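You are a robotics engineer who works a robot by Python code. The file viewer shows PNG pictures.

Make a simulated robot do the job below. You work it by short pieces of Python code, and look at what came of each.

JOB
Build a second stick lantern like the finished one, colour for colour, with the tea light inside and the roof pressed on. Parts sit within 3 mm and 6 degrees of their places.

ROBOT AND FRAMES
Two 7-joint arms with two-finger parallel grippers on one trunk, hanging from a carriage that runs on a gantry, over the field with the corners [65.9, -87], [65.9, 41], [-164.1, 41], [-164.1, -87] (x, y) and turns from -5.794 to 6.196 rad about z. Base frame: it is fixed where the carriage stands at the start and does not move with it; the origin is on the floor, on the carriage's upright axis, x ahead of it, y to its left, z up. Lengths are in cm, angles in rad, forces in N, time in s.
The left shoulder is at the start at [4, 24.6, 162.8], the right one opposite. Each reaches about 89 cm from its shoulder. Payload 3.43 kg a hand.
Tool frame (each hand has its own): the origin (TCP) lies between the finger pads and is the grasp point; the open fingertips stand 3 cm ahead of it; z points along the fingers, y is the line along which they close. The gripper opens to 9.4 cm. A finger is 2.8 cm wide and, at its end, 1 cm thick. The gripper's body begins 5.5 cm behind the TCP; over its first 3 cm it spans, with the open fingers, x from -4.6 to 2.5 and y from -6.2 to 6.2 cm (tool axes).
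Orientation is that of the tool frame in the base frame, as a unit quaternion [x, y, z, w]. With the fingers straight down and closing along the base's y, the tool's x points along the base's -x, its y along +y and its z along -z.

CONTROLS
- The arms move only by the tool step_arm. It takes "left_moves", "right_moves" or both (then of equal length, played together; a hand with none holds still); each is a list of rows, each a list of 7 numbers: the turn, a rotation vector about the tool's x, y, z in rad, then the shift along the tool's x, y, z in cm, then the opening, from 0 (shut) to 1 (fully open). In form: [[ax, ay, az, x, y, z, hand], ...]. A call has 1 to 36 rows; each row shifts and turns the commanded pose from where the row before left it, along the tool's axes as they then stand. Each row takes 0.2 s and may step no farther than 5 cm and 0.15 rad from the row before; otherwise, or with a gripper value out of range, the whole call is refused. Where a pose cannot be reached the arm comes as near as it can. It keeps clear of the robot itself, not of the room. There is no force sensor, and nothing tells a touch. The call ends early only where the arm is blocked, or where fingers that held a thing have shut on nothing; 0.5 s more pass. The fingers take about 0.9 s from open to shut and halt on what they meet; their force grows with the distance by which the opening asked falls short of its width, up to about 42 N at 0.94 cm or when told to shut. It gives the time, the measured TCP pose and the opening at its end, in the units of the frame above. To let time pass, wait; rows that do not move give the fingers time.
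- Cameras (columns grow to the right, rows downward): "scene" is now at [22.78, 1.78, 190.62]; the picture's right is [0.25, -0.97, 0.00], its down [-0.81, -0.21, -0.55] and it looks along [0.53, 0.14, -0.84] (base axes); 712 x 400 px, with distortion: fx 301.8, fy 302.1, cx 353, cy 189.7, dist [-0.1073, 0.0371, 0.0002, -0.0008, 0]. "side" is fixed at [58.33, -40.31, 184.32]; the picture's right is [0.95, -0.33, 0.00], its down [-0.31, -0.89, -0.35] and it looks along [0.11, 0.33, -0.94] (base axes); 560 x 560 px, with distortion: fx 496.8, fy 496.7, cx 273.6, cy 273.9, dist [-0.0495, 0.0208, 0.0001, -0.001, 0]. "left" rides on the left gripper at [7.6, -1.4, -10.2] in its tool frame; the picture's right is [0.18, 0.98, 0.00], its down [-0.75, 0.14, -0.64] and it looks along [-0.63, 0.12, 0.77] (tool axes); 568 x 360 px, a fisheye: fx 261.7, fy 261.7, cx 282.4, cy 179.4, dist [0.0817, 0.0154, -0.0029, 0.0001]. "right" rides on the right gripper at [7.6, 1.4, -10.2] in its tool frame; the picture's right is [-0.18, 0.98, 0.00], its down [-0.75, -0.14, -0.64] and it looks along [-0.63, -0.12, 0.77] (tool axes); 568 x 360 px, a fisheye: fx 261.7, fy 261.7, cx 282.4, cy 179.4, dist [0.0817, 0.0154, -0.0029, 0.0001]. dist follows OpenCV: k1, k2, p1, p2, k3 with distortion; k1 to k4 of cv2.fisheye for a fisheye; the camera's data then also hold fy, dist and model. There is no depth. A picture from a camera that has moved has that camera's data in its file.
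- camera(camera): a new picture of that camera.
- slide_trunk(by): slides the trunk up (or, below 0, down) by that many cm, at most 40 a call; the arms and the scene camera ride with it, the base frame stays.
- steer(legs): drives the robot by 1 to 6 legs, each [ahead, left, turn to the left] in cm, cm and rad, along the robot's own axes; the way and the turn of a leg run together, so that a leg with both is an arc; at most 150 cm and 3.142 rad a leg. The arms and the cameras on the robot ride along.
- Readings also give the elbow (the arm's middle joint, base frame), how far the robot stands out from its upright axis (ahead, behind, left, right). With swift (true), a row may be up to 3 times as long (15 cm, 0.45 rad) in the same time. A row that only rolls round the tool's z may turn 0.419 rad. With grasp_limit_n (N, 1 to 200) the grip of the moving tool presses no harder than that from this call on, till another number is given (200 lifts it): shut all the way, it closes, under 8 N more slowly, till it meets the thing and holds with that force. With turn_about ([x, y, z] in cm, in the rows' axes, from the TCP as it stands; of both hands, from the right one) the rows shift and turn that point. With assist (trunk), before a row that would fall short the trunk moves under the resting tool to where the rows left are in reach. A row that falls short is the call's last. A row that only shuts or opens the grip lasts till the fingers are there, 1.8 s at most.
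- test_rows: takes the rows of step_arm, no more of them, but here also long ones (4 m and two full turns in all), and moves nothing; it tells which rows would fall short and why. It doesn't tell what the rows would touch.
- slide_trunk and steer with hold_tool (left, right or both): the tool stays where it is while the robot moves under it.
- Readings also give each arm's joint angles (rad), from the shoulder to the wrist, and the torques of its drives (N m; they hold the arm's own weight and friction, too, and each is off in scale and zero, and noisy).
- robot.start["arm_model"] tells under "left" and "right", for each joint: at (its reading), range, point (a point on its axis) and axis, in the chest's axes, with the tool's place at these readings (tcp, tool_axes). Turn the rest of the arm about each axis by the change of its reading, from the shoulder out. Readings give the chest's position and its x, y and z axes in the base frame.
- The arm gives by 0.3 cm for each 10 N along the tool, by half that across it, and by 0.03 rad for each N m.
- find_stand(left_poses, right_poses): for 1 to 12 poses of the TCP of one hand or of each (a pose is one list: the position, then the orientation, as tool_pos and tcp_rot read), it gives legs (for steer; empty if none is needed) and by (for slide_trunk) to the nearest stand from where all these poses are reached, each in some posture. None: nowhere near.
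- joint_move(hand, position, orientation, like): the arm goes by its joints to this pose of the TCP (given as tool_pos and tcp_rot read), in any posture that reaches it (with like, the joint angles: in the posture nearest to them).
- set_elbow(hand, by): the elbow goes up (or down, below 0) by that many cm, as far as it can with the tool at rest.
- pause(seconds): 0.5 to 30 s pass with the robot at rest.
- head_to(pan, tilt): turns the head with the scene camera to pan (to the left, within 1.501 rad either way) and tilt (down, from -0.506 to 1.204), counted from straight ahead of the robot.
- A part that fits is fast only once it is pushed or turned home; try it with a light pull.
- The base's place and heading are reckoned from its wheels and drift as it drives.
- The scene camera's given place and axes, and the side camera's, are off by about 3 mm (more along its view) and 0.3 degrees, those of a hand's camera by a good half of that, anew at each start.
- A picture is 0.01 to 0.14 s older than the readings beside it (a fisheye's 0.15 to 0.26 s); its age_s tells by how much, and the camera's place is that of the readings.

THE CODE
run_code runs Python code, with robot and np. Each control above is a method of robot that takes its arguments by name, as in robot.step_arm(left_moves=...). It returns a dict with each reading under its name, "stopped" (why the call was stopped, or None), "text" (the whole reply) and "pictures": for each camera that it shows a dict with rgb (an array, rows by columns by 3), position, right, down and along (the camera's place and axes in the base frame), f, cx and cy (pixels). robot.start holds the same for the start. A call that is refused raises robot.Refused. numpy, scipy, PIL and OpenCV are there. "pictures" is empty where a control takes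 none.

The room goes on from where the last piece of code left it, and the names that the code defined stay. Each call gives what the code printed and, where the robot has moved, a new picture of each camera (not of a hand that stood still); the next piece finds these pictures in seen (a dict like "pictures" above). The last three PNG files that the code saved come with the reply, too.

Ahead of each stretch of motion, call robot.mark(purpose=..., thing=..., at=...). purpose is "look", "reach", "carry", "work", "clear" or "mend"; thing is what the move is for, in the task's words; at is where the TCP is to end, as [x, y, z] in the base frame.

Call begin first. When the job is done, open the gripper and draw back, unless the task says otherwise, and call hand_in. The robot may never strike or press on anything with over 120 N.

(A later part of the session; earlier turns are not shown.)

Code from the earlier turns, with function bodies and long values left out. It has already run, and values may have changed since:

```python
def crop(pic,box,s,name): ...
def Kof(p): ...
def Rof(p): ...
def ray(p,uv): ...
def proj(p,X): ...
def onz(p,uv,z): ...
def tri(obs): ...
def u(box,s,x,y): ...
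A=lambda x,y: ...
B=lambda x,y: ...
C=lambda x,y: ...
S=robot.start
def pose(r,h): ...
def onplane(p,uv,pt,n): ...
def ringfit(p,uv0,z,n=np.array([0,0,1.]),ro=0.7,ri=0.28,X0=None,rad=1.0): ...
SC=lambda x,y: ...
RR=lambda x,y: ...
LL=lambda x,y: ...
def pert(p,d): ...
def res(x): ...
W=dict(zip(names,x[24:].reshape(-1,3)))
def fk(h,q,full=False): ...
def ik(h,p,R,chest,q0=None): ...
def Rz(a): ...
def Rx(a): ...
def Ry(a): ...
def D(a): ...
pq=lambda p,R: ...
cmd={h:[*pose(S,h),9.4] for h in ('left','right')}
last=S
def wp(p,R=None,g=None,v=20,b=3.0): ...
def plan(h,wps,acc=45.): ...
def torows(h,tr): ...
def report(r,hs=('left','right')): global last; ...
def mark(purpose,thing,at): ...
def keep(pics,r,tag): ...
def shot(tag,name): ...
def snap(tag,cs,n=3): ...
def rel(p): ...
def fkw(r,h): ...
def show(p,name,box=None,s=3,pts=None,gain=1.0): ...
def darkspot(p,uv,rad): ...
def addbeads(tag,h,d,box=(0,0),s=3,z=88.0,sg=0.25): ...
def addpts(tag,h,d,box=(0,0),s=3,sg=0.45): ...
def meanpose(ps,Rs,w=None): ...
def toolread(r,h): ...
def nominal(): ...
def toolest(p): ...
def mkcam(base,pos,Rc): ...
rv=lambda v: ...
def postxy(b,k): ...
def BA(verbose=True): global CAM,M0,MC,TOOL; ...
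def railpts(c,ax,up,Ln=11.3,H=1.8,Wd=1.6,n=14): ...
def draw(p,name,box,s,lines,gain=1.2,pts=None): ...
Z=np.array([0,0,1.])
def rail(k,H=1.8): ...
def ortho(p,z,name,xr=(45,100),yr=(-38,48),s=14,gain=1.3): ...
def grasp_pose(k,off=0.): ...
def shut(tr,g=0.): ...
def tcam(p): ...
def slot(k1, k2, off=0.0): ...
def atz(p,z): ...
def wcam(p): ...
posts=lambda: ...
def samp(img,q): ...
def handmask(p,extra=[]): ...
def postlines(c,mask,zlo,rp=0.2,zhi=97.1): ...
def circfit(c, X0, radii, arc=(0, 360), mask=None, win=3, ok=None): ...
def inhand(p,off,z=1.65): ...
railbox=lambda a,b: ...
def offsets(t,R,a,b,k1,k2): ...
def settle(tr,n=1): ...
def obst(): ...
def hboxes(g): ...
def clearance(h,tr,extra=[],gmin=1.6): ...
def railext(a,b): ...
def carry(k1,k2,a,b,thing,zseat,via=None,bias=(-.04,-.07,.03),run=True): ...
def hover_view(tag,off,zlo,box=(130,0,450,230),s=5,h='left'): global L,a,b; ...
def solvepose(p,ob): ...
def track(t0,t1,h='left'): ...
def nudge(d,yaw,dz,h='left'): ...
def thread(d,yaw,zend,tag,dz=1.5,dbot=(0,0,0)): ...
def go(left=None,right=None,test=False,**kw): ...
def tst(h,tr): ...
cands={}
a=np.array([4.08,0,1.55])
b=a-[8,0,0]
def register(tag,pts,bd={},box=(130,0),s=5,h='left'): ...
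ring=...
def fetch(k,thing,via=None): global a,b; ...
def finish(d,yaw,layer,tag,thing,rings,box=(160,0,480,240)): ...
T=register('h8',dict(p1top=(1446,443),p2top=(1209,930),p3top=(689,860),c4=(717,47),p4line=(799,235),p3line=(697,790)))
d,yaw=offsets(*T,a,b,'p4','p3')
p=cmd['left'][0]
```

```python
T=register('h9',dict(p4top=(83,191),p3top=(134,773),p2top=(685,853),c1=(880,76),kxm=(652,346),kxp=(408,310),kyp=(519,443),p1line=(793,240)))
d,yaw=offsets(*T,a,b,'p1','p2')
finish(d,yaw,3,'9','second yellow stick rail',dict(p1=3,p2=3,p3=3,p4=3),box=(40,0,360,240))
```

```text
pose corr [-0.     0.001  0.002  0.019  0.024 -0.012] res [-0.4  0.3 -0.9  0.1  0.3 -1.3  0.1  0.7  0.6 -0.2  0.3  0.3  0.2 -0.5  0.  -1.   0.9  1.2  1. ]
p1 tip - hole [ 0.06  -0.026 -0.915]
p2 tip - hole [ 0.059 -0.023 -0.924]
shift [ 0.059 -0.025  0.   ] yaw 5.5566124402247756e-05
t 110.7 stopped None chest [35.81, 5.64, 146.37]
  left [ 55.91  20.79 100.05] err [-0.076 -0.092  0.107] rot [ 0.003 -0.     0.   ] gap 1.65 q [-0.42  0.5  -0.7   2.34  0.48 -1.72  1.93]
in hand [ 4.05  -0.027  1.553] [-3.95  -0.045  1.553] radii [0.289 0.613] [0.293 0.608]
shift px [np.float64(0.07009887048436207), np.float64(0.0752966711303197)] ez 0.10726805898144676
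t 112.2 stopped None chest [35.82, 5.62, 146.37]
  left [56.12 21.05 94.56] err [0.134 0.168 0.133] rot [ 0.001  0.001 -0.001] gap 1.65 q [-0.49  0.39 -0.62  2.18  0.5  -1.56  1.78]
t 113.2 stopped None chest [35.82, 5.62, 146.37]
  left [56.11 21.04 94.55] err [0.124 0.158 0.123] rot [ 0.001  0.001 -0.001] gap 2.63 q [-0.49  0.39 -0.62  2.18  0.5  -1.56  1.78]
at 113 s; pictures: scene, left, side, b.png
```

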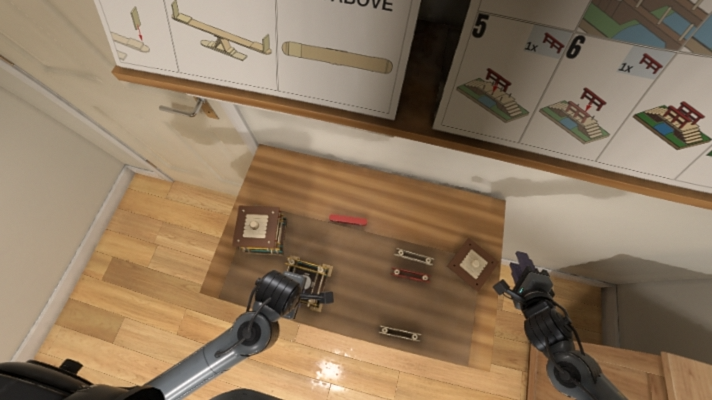

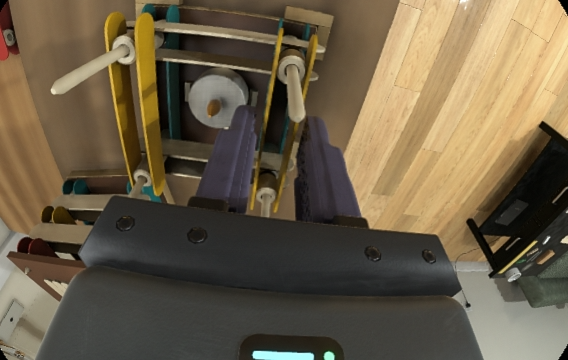

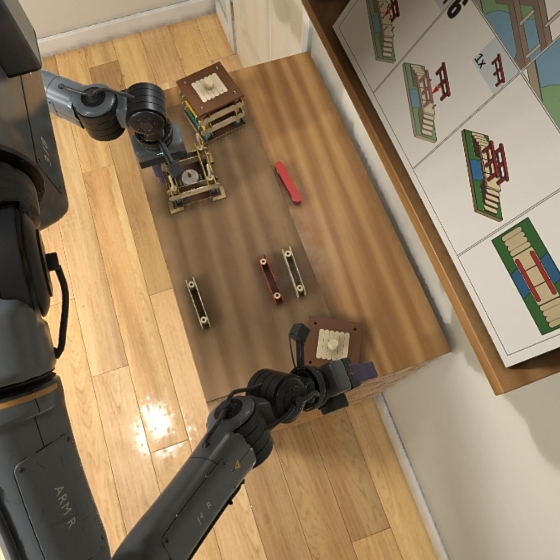

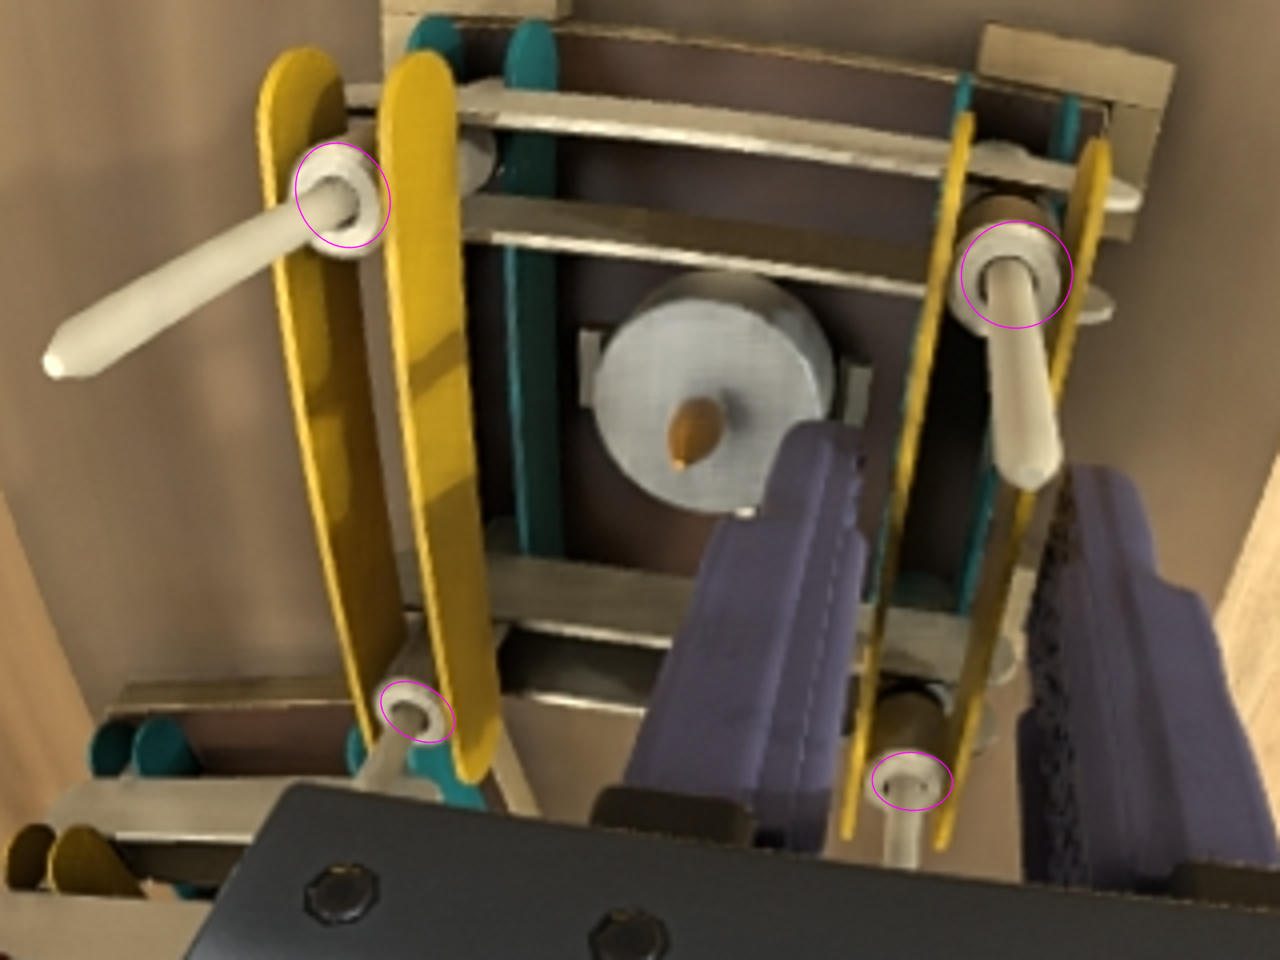

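```python
fetch('n1','third plain stick rail')
p=cmd['left'][0]
r=carry('p2','p3',a,b,'third plain stick rail',92.85,via=[wp(atz(p,93),b=1.5),wp(atz(p,103.3)+[1,5,0],D(68),b=6)],bias=(-.03,-.05,0))
hover_view('h10',4-a[0],93.8); offsets(*toolest(shot('h10','left')),a,b,'p2','p3')
```

```text
left clearance [ 2.5  2.6  2.   1.8  2.   2.7  5.9  9.7 13.5 16.9 18.9 19.2 19.1 19.1 19.1 19.1]
t 118.6 stopped None chest [35.82, 5.62, 146.37]
  left [53.6  -6.98 89.29] err [ 0.061  0.053 -0.26 ] rot [-0.001  0.001  0.004] gap 1.66 q [-0.   -0.02 -1.25  1.52  0.26 -1.54  2.61]
in hand [ 4.066 -0.014  1.343] [-3.934 -0.054  1.343] radii [0.302 0.611] [0.286 0.639]
left clearance [18.1 17.7 16.5 14.7 12.6 10.5  8.4  6.7  4.3  2.2  1.2  1.   1.1  0.6  0.6  0.6  0.6  0.6]
every row is in reach
t 122.3 stopped None chest [35.82, 5.62, 146.36]
  left [ 59.87  24.64 101.69] err [-0.14  -0.228 -0.021] rot [-0.002  0.002 -0.   ] gap 1.66 q [-0.55  0.13 -0.21  2.35 -0.02 -1.79  0.27]
in hand [ 4.136 -0.046  1.259] [-3.864 -0.071  1.259] radii [0.294 0.651] [0.287 0.612]
{'p1top': [92.0, 215.0], 'p2top': [819.0, 307.0], 'p3top': [702.0, 878.0], 'p4top': [143.0, 800.0], 'c1': [270.0, 7.0], 'c2': [895.0, 94.0], 'c3': [769.0, 625.0], 'c4': [269.0, 555.0], 'kxm': [554.0, 222.0], 'kym': [420.0, 328.0], 'kyp': [665.0, 364.0], 'kxp': [529.0, 461.0]}
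p2 tip - hole [ 0.221  0.215 -0.887]
p3 tip - hole [ 0.223  0.242 -0.875]
shift [0.222 0.229 0.   ] yaw 0.003395515008644906
at 122 s; pictures: scene, left, side, a.png
```

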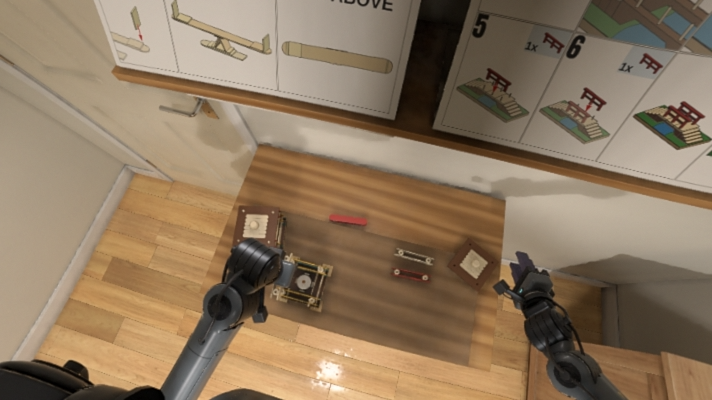

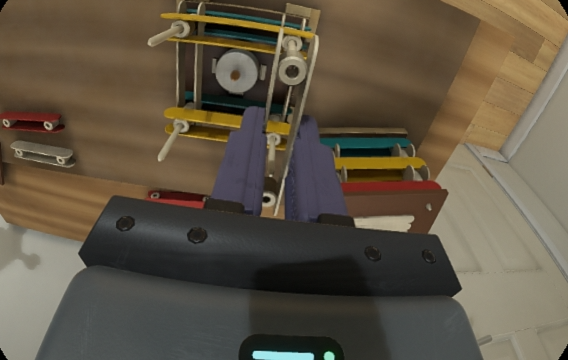

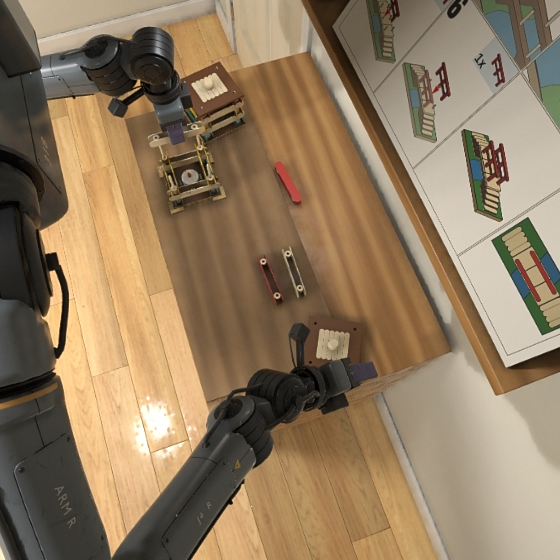

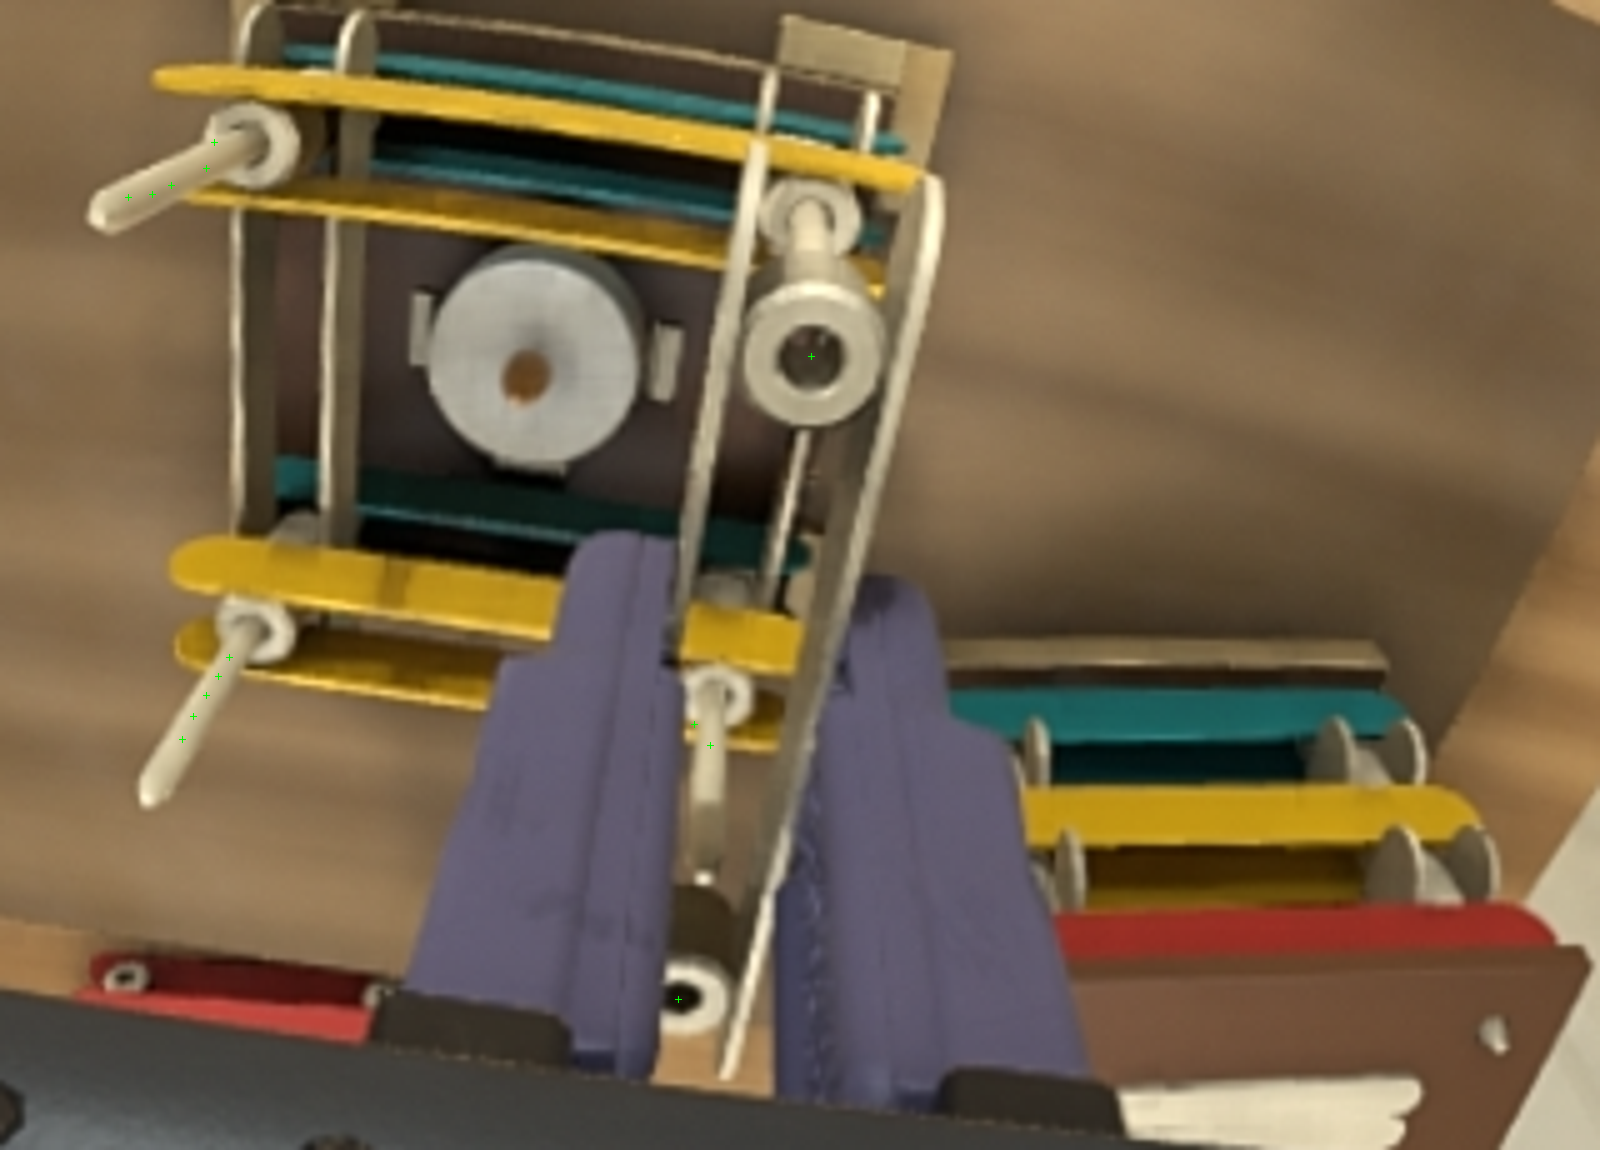

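```python
T=register('h10',dict(p1top=(98,215),p4top=(148,799),p3top=(704,879),c2=(897,91),kyp=(668,363),kym=(421,328),p2line=(812,250)),['r1a','n2a','n2b'])
d,yaw=offsets(*T,a,b,'p2','p3')
r=nudge(d*.8,0,.5); snap('k10',['left']); d,yaw=offsets(*track('h10','k10'),a,b,'p2','p3')
if np.linalg.norm(d)<.16: finish(d*.7,yaw,4,'10','third plain stick rail',dict(p1=3,p2=4,p3=4,p4=3),box=(40,0,360,240))
```

```text
r1a [ 0.367 -0.63 ] [0.258 0.675]
n2a [ 0.102 -0.714] [0.289 0.629]
n2b [ 0.222 -0.823] [0.248 0.648]
pose corr [-0.    -0.003  0.002 -0.038 -0.038  0.034] res [-0.5  0.2 -1.  -0.4 -0.1 -0.9  0.2  1.7 -0.5  0.3  0.7 -0.3  0.5  2.6 -1.2 -1.2 -1.1  0.4  4.   0.3  0.9  0.6  0.7  0.6  0.  -0.3 -0.   0.4  0.2 -0.1  0.3]
p2 tip - hole [ 0.25   0.262 -0.91 ]
p3 tip - hole [ 0.253  0.272 -0.919]
shift [0.252 0.267 0.   ] yaw 0.0011990511010531927
t 123.2 stopped None chest [35.82, 5.62, 146.36]
  left [ 60.31  25.05 101.29] err [ 0.098 -0.032  0.079] rot [-0.002  0.002  0.002] gap 1.66 q [-0.54  0.12 -0.2   2.33 -0.02 -1.78  0.25]
pose corr [ 0.    -0.001  0.002  0.001 -0.028  0.019] res [-0.5  0.3 -1.1 -1.4  5.6  0.1  0.   1.9 -0.7 -2.1 -0.   2.  -0.1 -0.2  0.1 -0.   0.4  0.2]
p2 tip - hole [-0.148  0.027 -0.518]
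p3 tip - hole [-0.146  0.024 -0.522]
shift [-0.147  0.025  0.   ] yaw -0.00042992001844805534
t 124.5 stopped None chest [35.8, 5.61, 146.36]
  left [60.16 25.32 99.3 ] err [0.051 0.22  0.089] rot [-0.002  0.004  0.002] gap 1.66 q [-0.55  0.11 -0.19  2.28 -0.01 -1.72  0.24]
in hand [ 4.13  -0.043  1.259] [-3.87  -0.066  1.259] radii [0.289 0.65 ] [0.28  0.608]
shift px [np.float64(0.14746665921306515), np.float64(0.10695300748525911)] ez 0.08924386296128262
t 125.8 stopped None chest [35.8, 5.6, 146.37]
  left [60.11 25.04 96.2 ] err [ 0.001 -0.06   0.211] rot [-0.004  0.004 -0.   ] gap 1.66 q [-0.55  0.12 -0.19  2.19 -0.01 -1.63  0.24]
t 126.8 stopped None chest [35.82, 5.62, 146.36]
  left [60.23 25.22 96.03] err [0.121 0.12  0.041] rot [-0.004  0.004 -0.   ] gap 2.67 q [-0.55  0.11 -0.19  2.19 -0.01 -1.63  0.24]
at 127 s; pictures: scene, left, side, b.png
```

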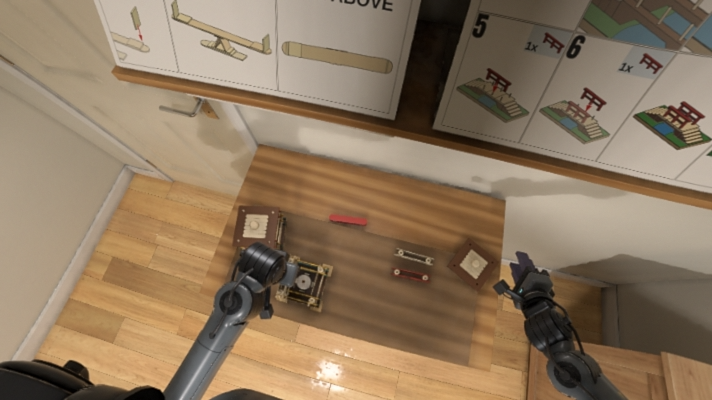

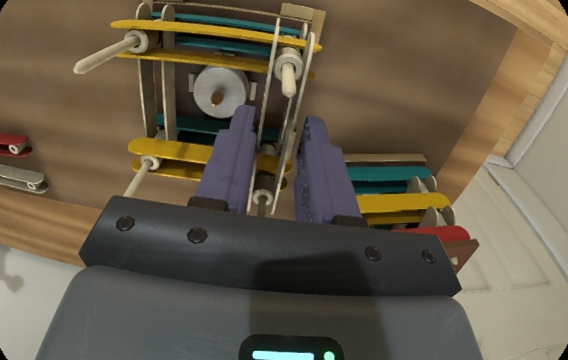

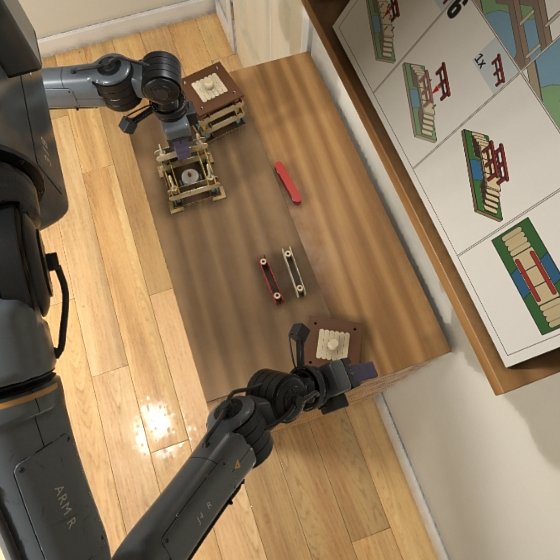

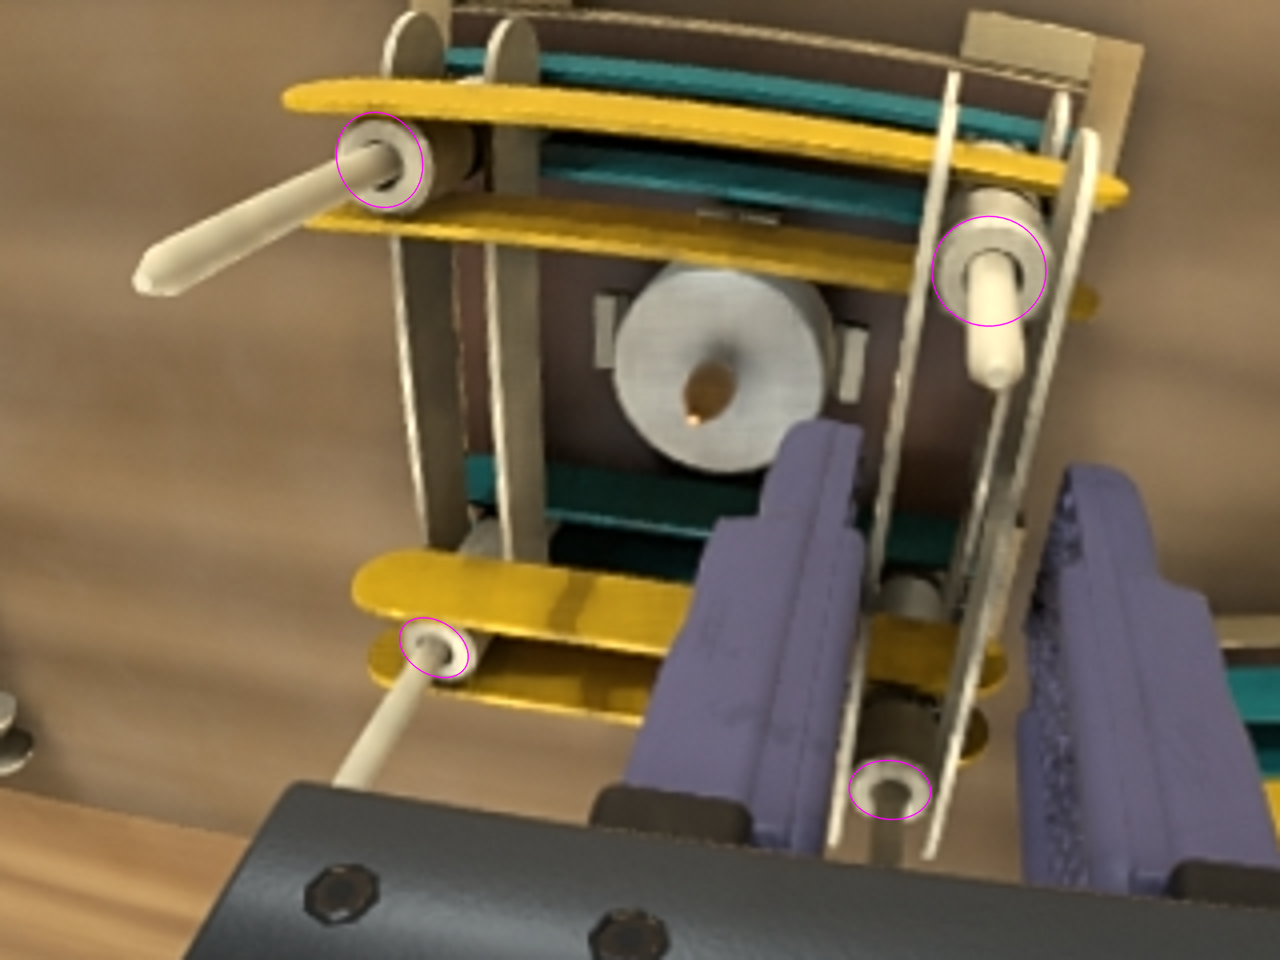

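```python
fetch('n2','fourth plain stick rail')
p=cmd['left'][0]
r=carry('p1','p4',a,b,'fourth plain stick rail',92.85,via=[wp(atz(p,93),b=1.5),wp(atz(p,103.0)+[-3,5,0],D(66),b=6)],bias=(-.03,-.02,0))
hover_view('h11',4-a[0],95.6); offsets(*toolest(shot('h11','left')),a,b,'p1','p4')
```

```text
left clearance [ 2.5  2.5  2.2  2.3  1.9  1.7  1.6  2.1  4.5  7.4 10.4 13.5 16.7 19.6 21.  21.1 21.  21.  21.  21. ]
Traceback (most recent call last):
  File "code60", line 2, in <module>
    fetch('n2','fourth plain stick rail')
    ~~~~~^^^^^^^^^^^^^^^^^^^^^^^^^^^^^^^^
  File "code52", line 7, in fetch
    r=go(tl,grasp_limit_n=15); assert 1.4<r['left_finger_gap']<1.85
  File "code36", line 11, in go
    assert 'every row is in reach' in tx, tx
           ^^^^^^^^^^^^^^^^^^^^^^^^^^^^^
AssertionError: left hand would fall short: row 14, 15, 16, 17, 18, 19 (row 14: the arm would meet the robot's body; short by 2.3 cm and 0.14 rad; the last pose is in reach with the trunk moved by -25.0 cm; with assist the robot looks for a place from which the rows are in reach)
at 127 s; pictures: scene, side
```

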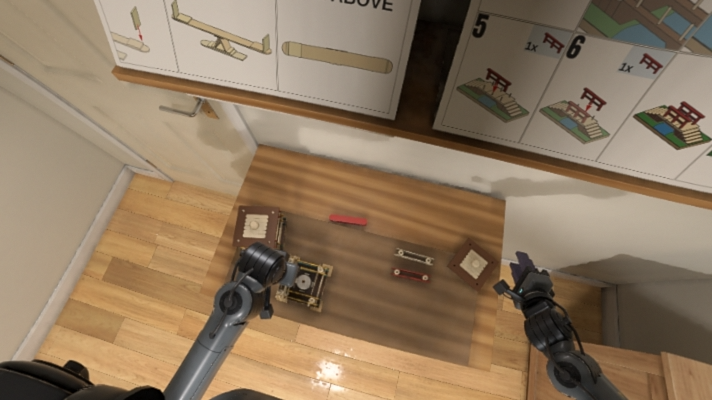

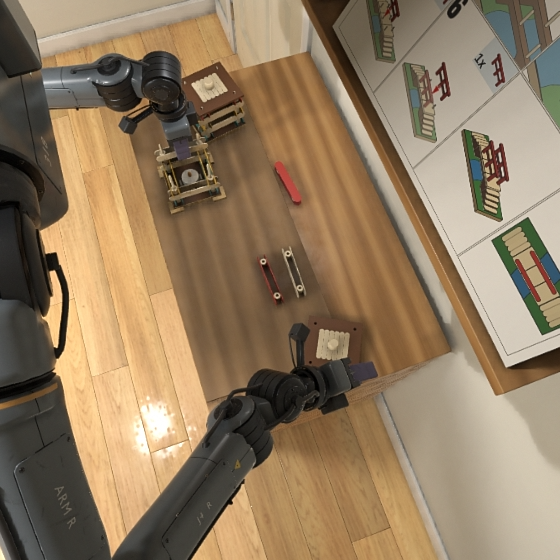

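```python
p,R,_=cmd['left']; g,Rg=grasp_pose('n2',0.); g[2]=89.55; Rf=Rz(180)@Rg
for nm,w in dict(
 flip=[wp(atz(p,103.3),b=2),wp(atz(g,101),Rf,3.4,b=5),wp(g+Z*3,b=1.5),wp(g,v=7)],
 low=[wp(atz(p,103.3),b=2),wp([68,12,102],D(45),b=4),wp(atz(g,95),Rg,3.4,b=3),wp(g,v=9)],
 early=[wp(atz(p,103.3),b=2),wp([70,15,103],Rg,b=4),wp(atz(g,97),Rg,3.4,b=4),wp(g,v=9)],
 late=[wp(atz(p,103.3),b=2),wp([70,0,102],D(20),b=4),wp(atz(g,95),Rg,3.4,b=2),wp(g,v=9)],
 ).items():
    cands[nm]=plan('left',w); print(nm,end=' '); tst('left',cands[nm])
```

```text
flip 20 left hand would fall short: row 4, 5, 6, 7, 8, 9, 10, 11, 12, 13, 14, 15 (row 4: the arm would meet the robot's body; short by 1.6 cm and 0.087 rad; another posture of the arm reaches the last pose; with assist the robot looks for
low 18 left hand would fall short: row 14, 15, 16, 17, 18 (row 14: the arm would meet the robot's body; short by 3.0 cm and 0.105 rad; the last pose is in reach with the trunk moved by -25.0 cm; with assist the robot looks for a place fr
early 25 left hand would fall short: row 20, 21, 22, 23, 24, 25 (row 20: the arm would meet the robot's body; short by 2.6 cm and 0.0 rad; the last pose is in reach with the trunk moved by -25.0 cm; with assist the robot looks for a place 
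late 22 left hand would fall short: row 15, 16, 17, 18, 19, 20, 21, 22 (row 15: the arm would meet the robot's body; short by 1.1 cm and 0.122 rad; the last pose is in reach with the trunk moved by -25.0 cm; with assist the robot looks fo
at 127 s; pictures: scene, side
```

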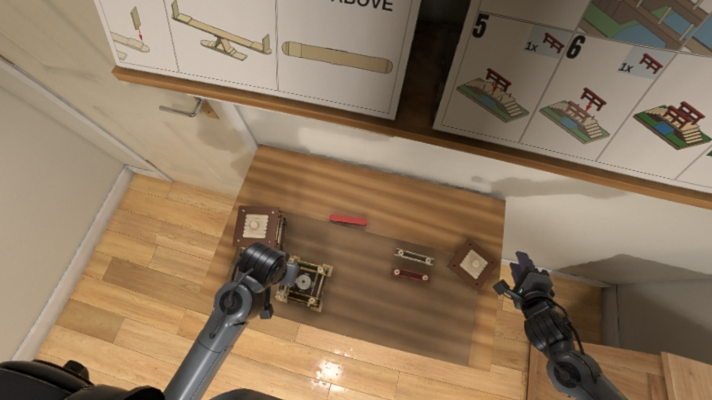

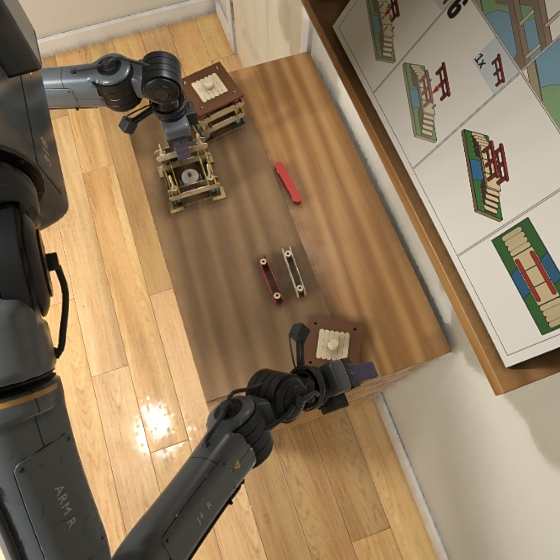

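```python
import copy
AM=copy.deepcopy(S['arm_model'])
for h in AM: AM[h]['range'][1][0]=-0.15
ch=np.array(last['chest position'])
for h,pp,RR_ in [('left',g,Rg),('left',atz(grasp_pose('r1')[0],89.5),D(92)),('right',[81.3,10.2,88.5],D(-84)),('right',[81.3,10.2,88.5],Rx(10)@D(-84)),('right',[60,16.9,96],D(0)),('right',[64,20.9,98],D(-90)),('right',[56,20.9,98],D(-90)),('right',[60,20.9,99],D(0))]:
    q_,e,mg=ik(h,np.array(pp),RR_,ch); print(h,pp,np.round(q_,2),round(e,2))
tl=plan('left',[wp(atz(p,103.3),b=2.0),wp([58,41,103],D(50),3.4)])
tr=settle(plan('right',[wp(atz(g,98),Rf,3.4,b=5),wp(g+Z*3.5,v=12)]),3)
clearance('left',tl); go(tl,tr,test=True)
```

```text
left [74.303 -7.082 89.55 ] [ 0.32 -0.14 -0.84  1.16 -0.62 -1.37  2.99] 2.95
left [69.124 -7.07  89.5  ] [ 0.21 -0.14 -0.88  1.26 -0.5  -1.45  2.99] 1.42
right [81.3, 10.2, 88.5] [ 0.48 -0.14 -0.66  0.91 -0.77 -1.3   2.86] 0.02
right [81.3, 10.2, 88.5] [ 0.39 -0.12 -0.51  1.01 -0.77 -1.22  2.74] 0.0
right [60, 16.9, 96] [ 0.07 -0.04 -1.16  1.65  0.34 -1.72  0.82] 0.0
right [64, 20.9, 98] [ 0.15 -0.14 -1.13  1.56  0.34 -1.74  2.37] 1.21
right [56, 20.9, 98] [ 0.1  -0.1  -1.29  1.64  0.34 -1.77  2.53] 0.0
right [60, 20.9, 99] [ 0.13 -0.14 -1.2   1.6   0.33 -1.79  0.88] 0.0
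left clearance [2.5 2.5 2.4 2.7 3.2 4.  4.3 3.9 3.6 3.4 3.3]
14 every row is in reach
at 127 s; pictures: scene, side
```

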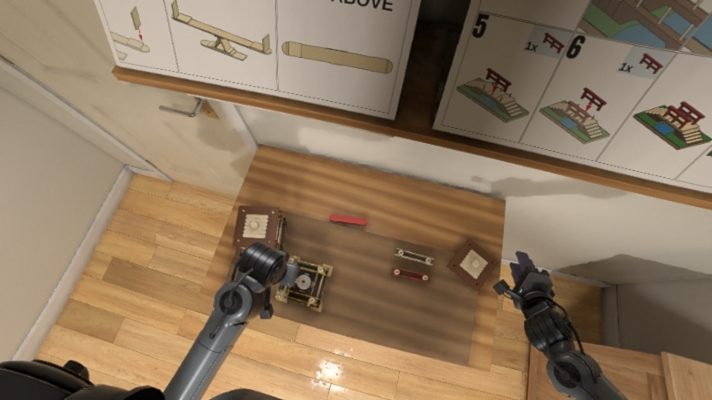

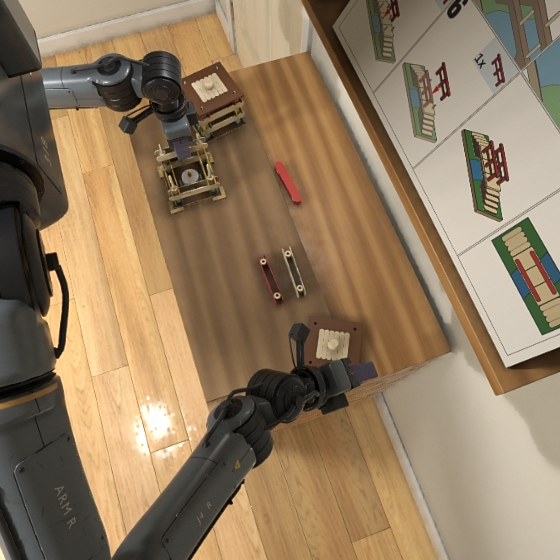

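```python
H='right'
def inhand(p,off,z=1.65):
    c=tcam(p); arc=(-8,190) if p['name']=='left' else (170,368)
    for i in range(2):
        a,ra,_=circfit(c,[4-off,0,z],[(.29,1),(.63,-1)],win=4); b,rb,_=circfit(c,[a[0]-8,0,z],[(.29,1),(.63,-1)],arc=arc)
        o=c['position']; k=8/np.linalg.norm(a-b); a=o+(a-o)*k; b=o+(b-o)*k; off=4-a[0]; z=a[2]
    print('in hand',a,b,'radii',ra*k,rb*k); return a,b
def goH(tr,**kw): return go(**{H:tr},**kw)
def carry(k1,k2,a,b,thing,zseat,via=None,bias=(0,0,0)):
    q,R=slot(k1,k2,4-a[0]); q=atz(q,W['p1top'][2]+0.8+a[2]+1.8)+bias; p=cmd[H][0]
    mark('carry',thing,atz(q,zseat+a[2]+1.8))
    tl=settle(plan(H,(via or [wp(atz(p,103),b=8)])+[wp(q,R)]),3)
    cl=clearance(H,tl,railext(a,b)); assert cl.min()>.45
    assert tst(H,tl+[[atz(q,z),R,0] for z in np.linspace(q[2],zseat+a[2]+1.6,8)])
    return goH(tl)
def thread(d,yaw,zend,tag,dz=1.5,dbot=(0,0,0)):
    p,R,_=cmd[H]; p=p+d; R=rv([0,0,yaw])@R
    goH(plan(H,[wp(p-Z*.25,R,v=2,b=0.1),wp(p-Z*dz,v=2.5)]))
    snap(tag,[H],1); a2,b2=inhand(shot(tag,H),4-a[0],a[2]); c=tcam(shot(tag,H))
    sh=[np.linalg.norm(proj(c,x)-proj(c,y)) for x,y in((a,a2),(b,b2))]; ez=pose(last,H)[0][2]-cmd[H][0][2]; print('shift px',sh,'ez',ez)
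    if max(sh)>1.2 or ez>0.4: print('NOT ON'); return False
    goH(plan(H,([wp(atz(p,zend+1.2)+dbot,v=7,b=0)] if p[2]-dz>zend+1.5 else [])+[wp(atz(p,zend)+dbot,v=3)])); return True
def finish(d,yaw,layer,tag,thing,rings,box=(160,0,480,240)):
    assert np.linalg.norm(d)<.35 and abs(yaw)<.02
    zend=87.3+1.85*layer+a[2]+0.03
    if thread(d,yaw*.5,zend,'i'+tag,dz=2.0):
        assert pose(last,H)[0][2]-zend<.35
        p,R,_=cmd[H]; mark('clear',thing,atz(p,103)); goH(settle([[p,R,2.6]],1))
    snap('d'+tag,[H]); c=wcam(shot('d'+tag,H))
    draw(c,'b.png',box,4,[ring(atz(W[k+'top'],87.3+1.85*n),.63) for k,n in rings.items()])
mark('reach','fourth plain stick rail',g)
tr=shut(plan('right',[wp(atz(g,98),Rf,3.4,b=5),wp(g+Z*3,b=1.5),wp(g,v=7)]))
r=go(tl,tr,grasp_limit_n=15); snap('gn2',['right'],2); a,b=inhand(shot('gn2','right'),0,1.55)
```

```text
t 133.1 stopped None chest [35.82, 5.62, 146.39]
  left [ 57.89  41.27 102.98] err [-0.11  0.27 -0.02] rot [-0.003  0.001  0.001] gap 3.26 q [-0.54 -0.1   0.33  2.37  0.35 -1.84  0.21]
  right [74.24 -7.3  89.49] err [-0.063 -0.218 -0.06 ] rot [ 0.     0.    -0.001] gap 1.64 q [-0.06  0.02 -0.25  1.61 -0.44 -1.55  2.29]
in hand [ 4.368 -0.017  1.526] [-3.632  0.001  1.526] radii [0.296 0.604] [0.298 0.601]
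at 133 s; pictures: scene, right, left, side
```

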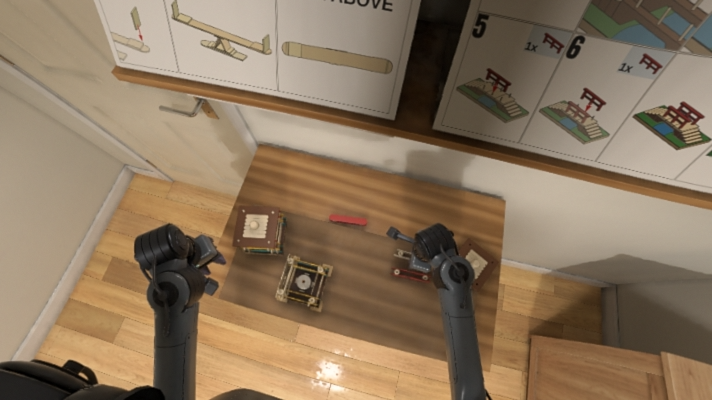

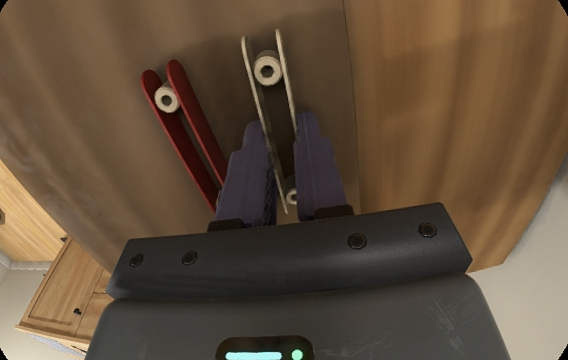

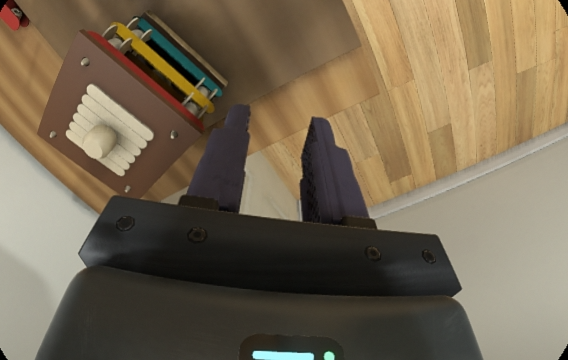

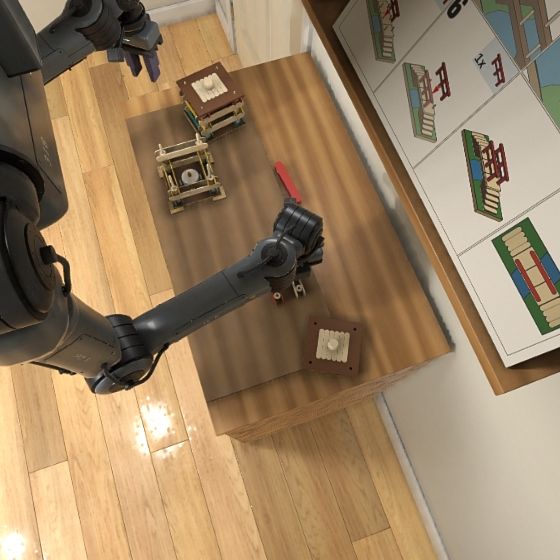

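```python
p=cmd[H][0]
r=carry('p1','p4',a,b,'fourth plain stick rail',92.85,via=[wp(atz(p,94),b=1.5),wp(atz(p,102.6)+[-4,6,0],D(-66),b=6)])
hover_view('h11',4-a[0],95.6,h='right'); offsets(*toolest(shot('h11','right')),a,b,'p1','p4')
```

```text
right clearance [15.4 15.5 15.2 15.  13.6 11.2  9.3  7.6  6.3  5.7  4.   2.   0.8  0.6  0.6  0.6  0.6  0.6]
26 every row is in reach
t 137.6 stopped None chest [35.79, 5.54, 146.31]
  right [ 60.55  16.76 102.09] err [ 0.22  -0.155  0.196] rot [ 0.004 -0.    -0.   ] gap 1.64 q [-0.   -0.11 -0.97  1.79 -0.2  -1.88  1.16]
in hand [4.43  0.006 1.457] [-3.57  -0.003  1.457] radii [0.301 0.646] [0.283 0.597]
{'p1top': [704.0, 270.0], 'p2top': [1420.0, 175.0], 'p3top': [1380.0, 763.0], 'p4top': [824.0, 844.0], 'c1': [628.0, 80.0], 'c2': [1243.0, -16.0], 'c3': [1250.0, 532.0], 'c4': [749.0, 608.0], 'kxm': [965.0, 202.0], 'kym': [859.0, 342.0], 'kyp': [1102.0, 307.0], 'kxp': [993.0, 439.0]}
p1 tip - hole [-0.111  0.066 -0.998]
p4 tip - hole [-0.109  0.082 -0.996]
shift [-0.11   0.075  0.   ] yaw 0.0019637984132152746
at 138 s; pictures: scene, right, side, a.png
```

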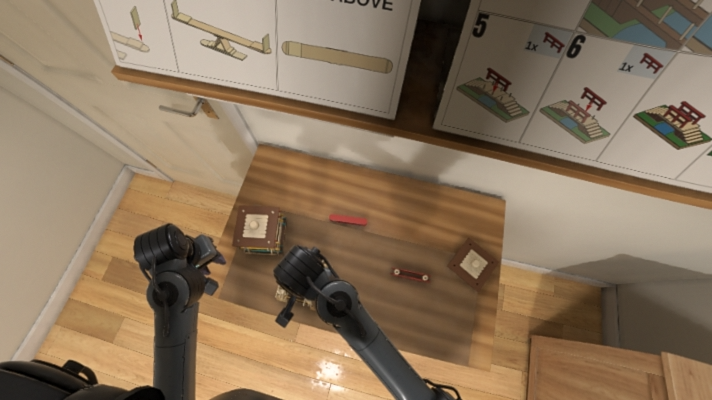

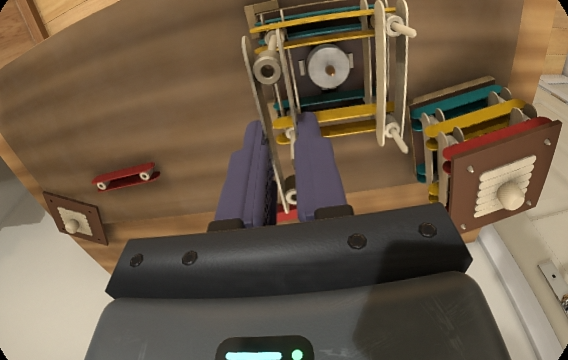

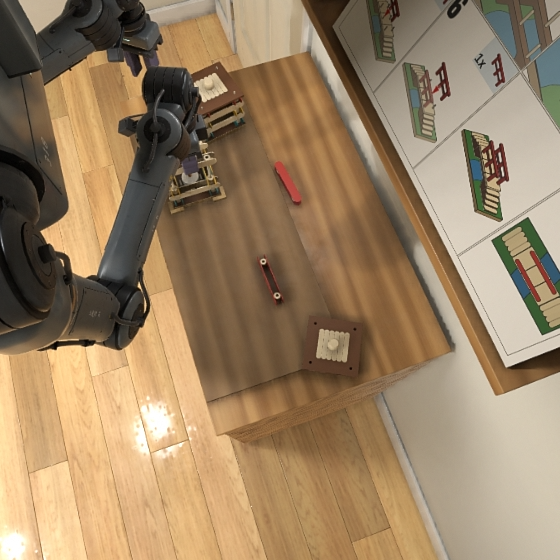

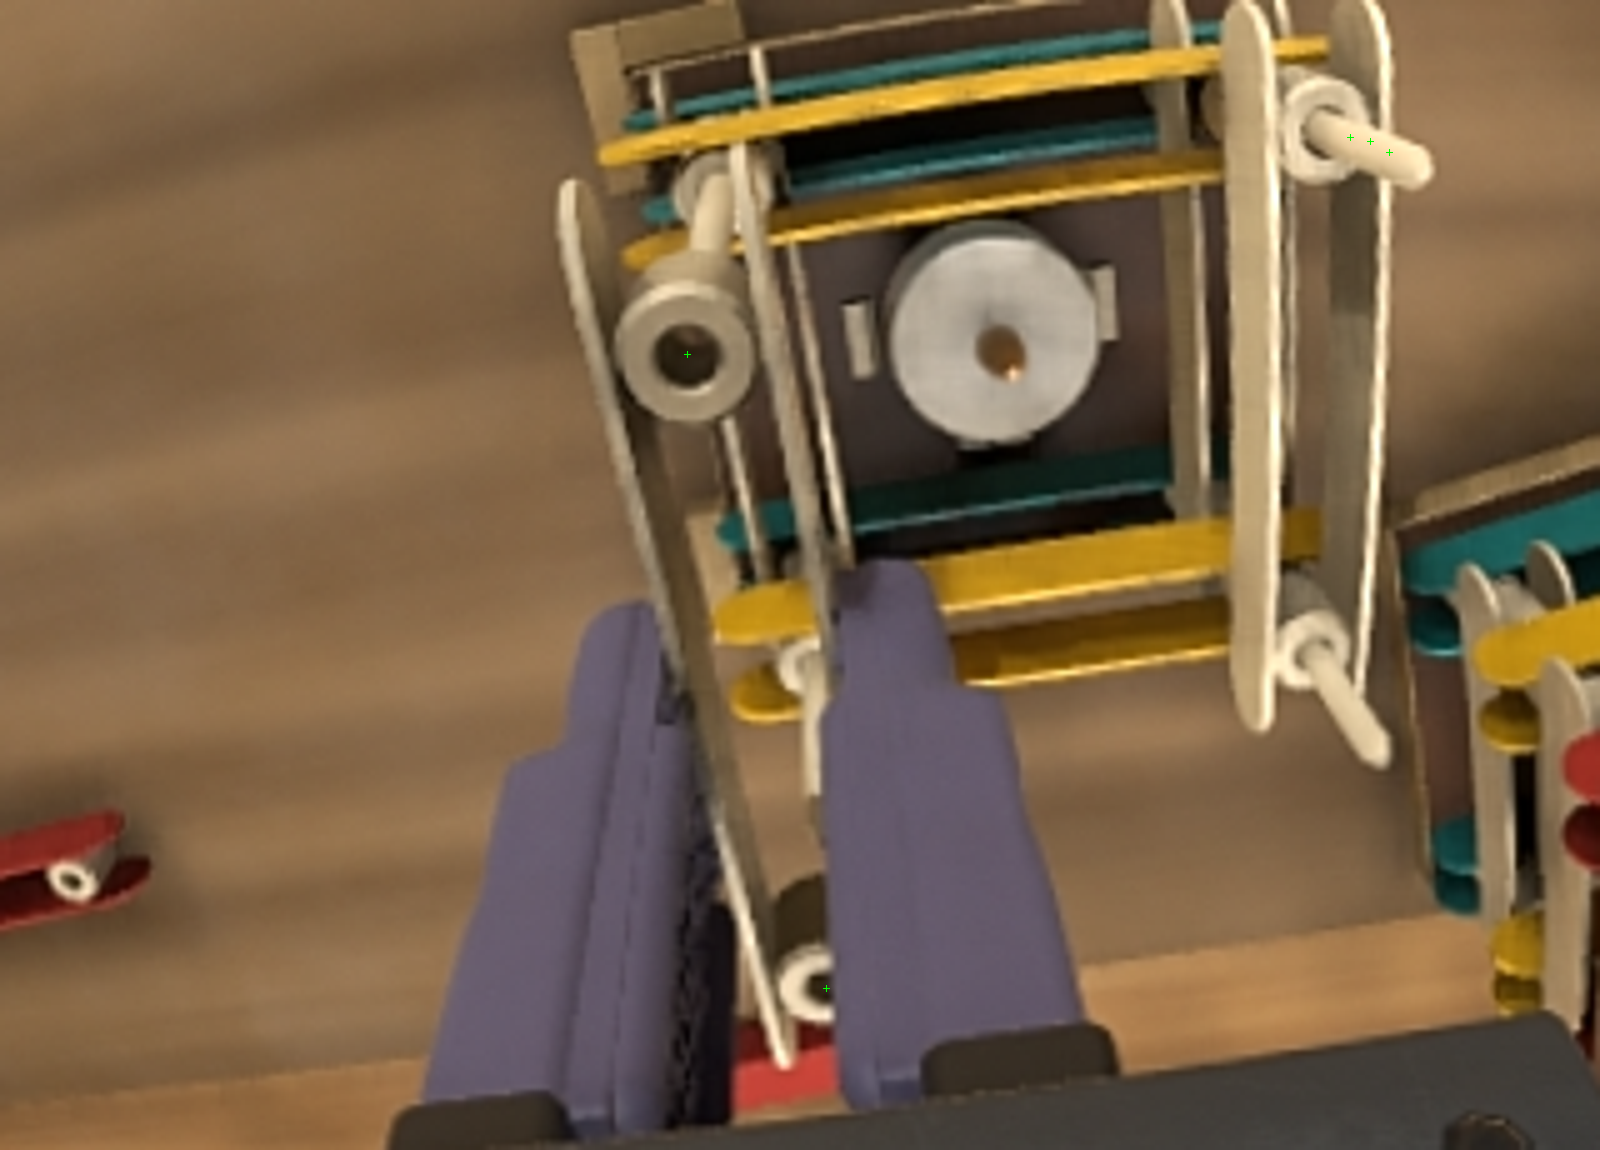

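```python
T=register('h11',dict(p2top=(1423,173),p3top=(1382,761),c1=(626,74),kyp=(1105,303),kym=(858,340),p1line=(708,245)),['r1a','r1b'],h='right')
d,yaw=offsets(*T,a,b,'p1','p4')
err=T[0]-cmd[H][0]; print('true-cmd',err)
dd=d+0.4*err*[1,1,0]; print(dd)
finish(dd,yaw,4,'11','fourth plain stick rail',dict(p1=4,p2=4,p3=4,p4=4),box=(190,0,510,240))
```

```text
r1a [-0.616 -0.49 ] [0.275 0.623]
r1b [-0.667 -0.669] [0.276 0.703]
pose corr [ 0.    -0.002  0.002  0.055 -0.008 -0.042] res [ 0.5 -1.  -0.5  0.3  0.5  0.5 -0.9  0.2  0.5 -0.7 -0.1 -0.6 -1.2 -0.8  0.2 -0.2  0.1  0.4]
p1 tip - hole [-0.173  0.082 -0.947]
p4 tip - hole [-0.17   0.084 -0.961]
shift [-0.172  0.083  0.   ] yaw 0.00029680439969303395
true-cmd [ 0.228 -0.097  0.085]
[-0.08   0.044  0.   ]
t 139.1 stopped None chest [35.82, 5.55, 146.31]
  right [ 60.53  16.76 100.26] err [ 0.281 -0.2    0.366] rot [ 0.006 -0.002 -0.002] gap 1.65 q [-0.   -0.09 -0.98  1.76 -0.19 -1.84  1.17]
in hand [4.479 0.016 1.03 ] [-3.521  0.009  1.03 ] radii [0.291 0.646] [0.297 0.616]
shift px [np.float64(1.7669477594018332), np.float64(4.248138793313129)] ez 0.36646184881524846
NOT ON
at 139 s; pictures: scene, right, side, b.png
```

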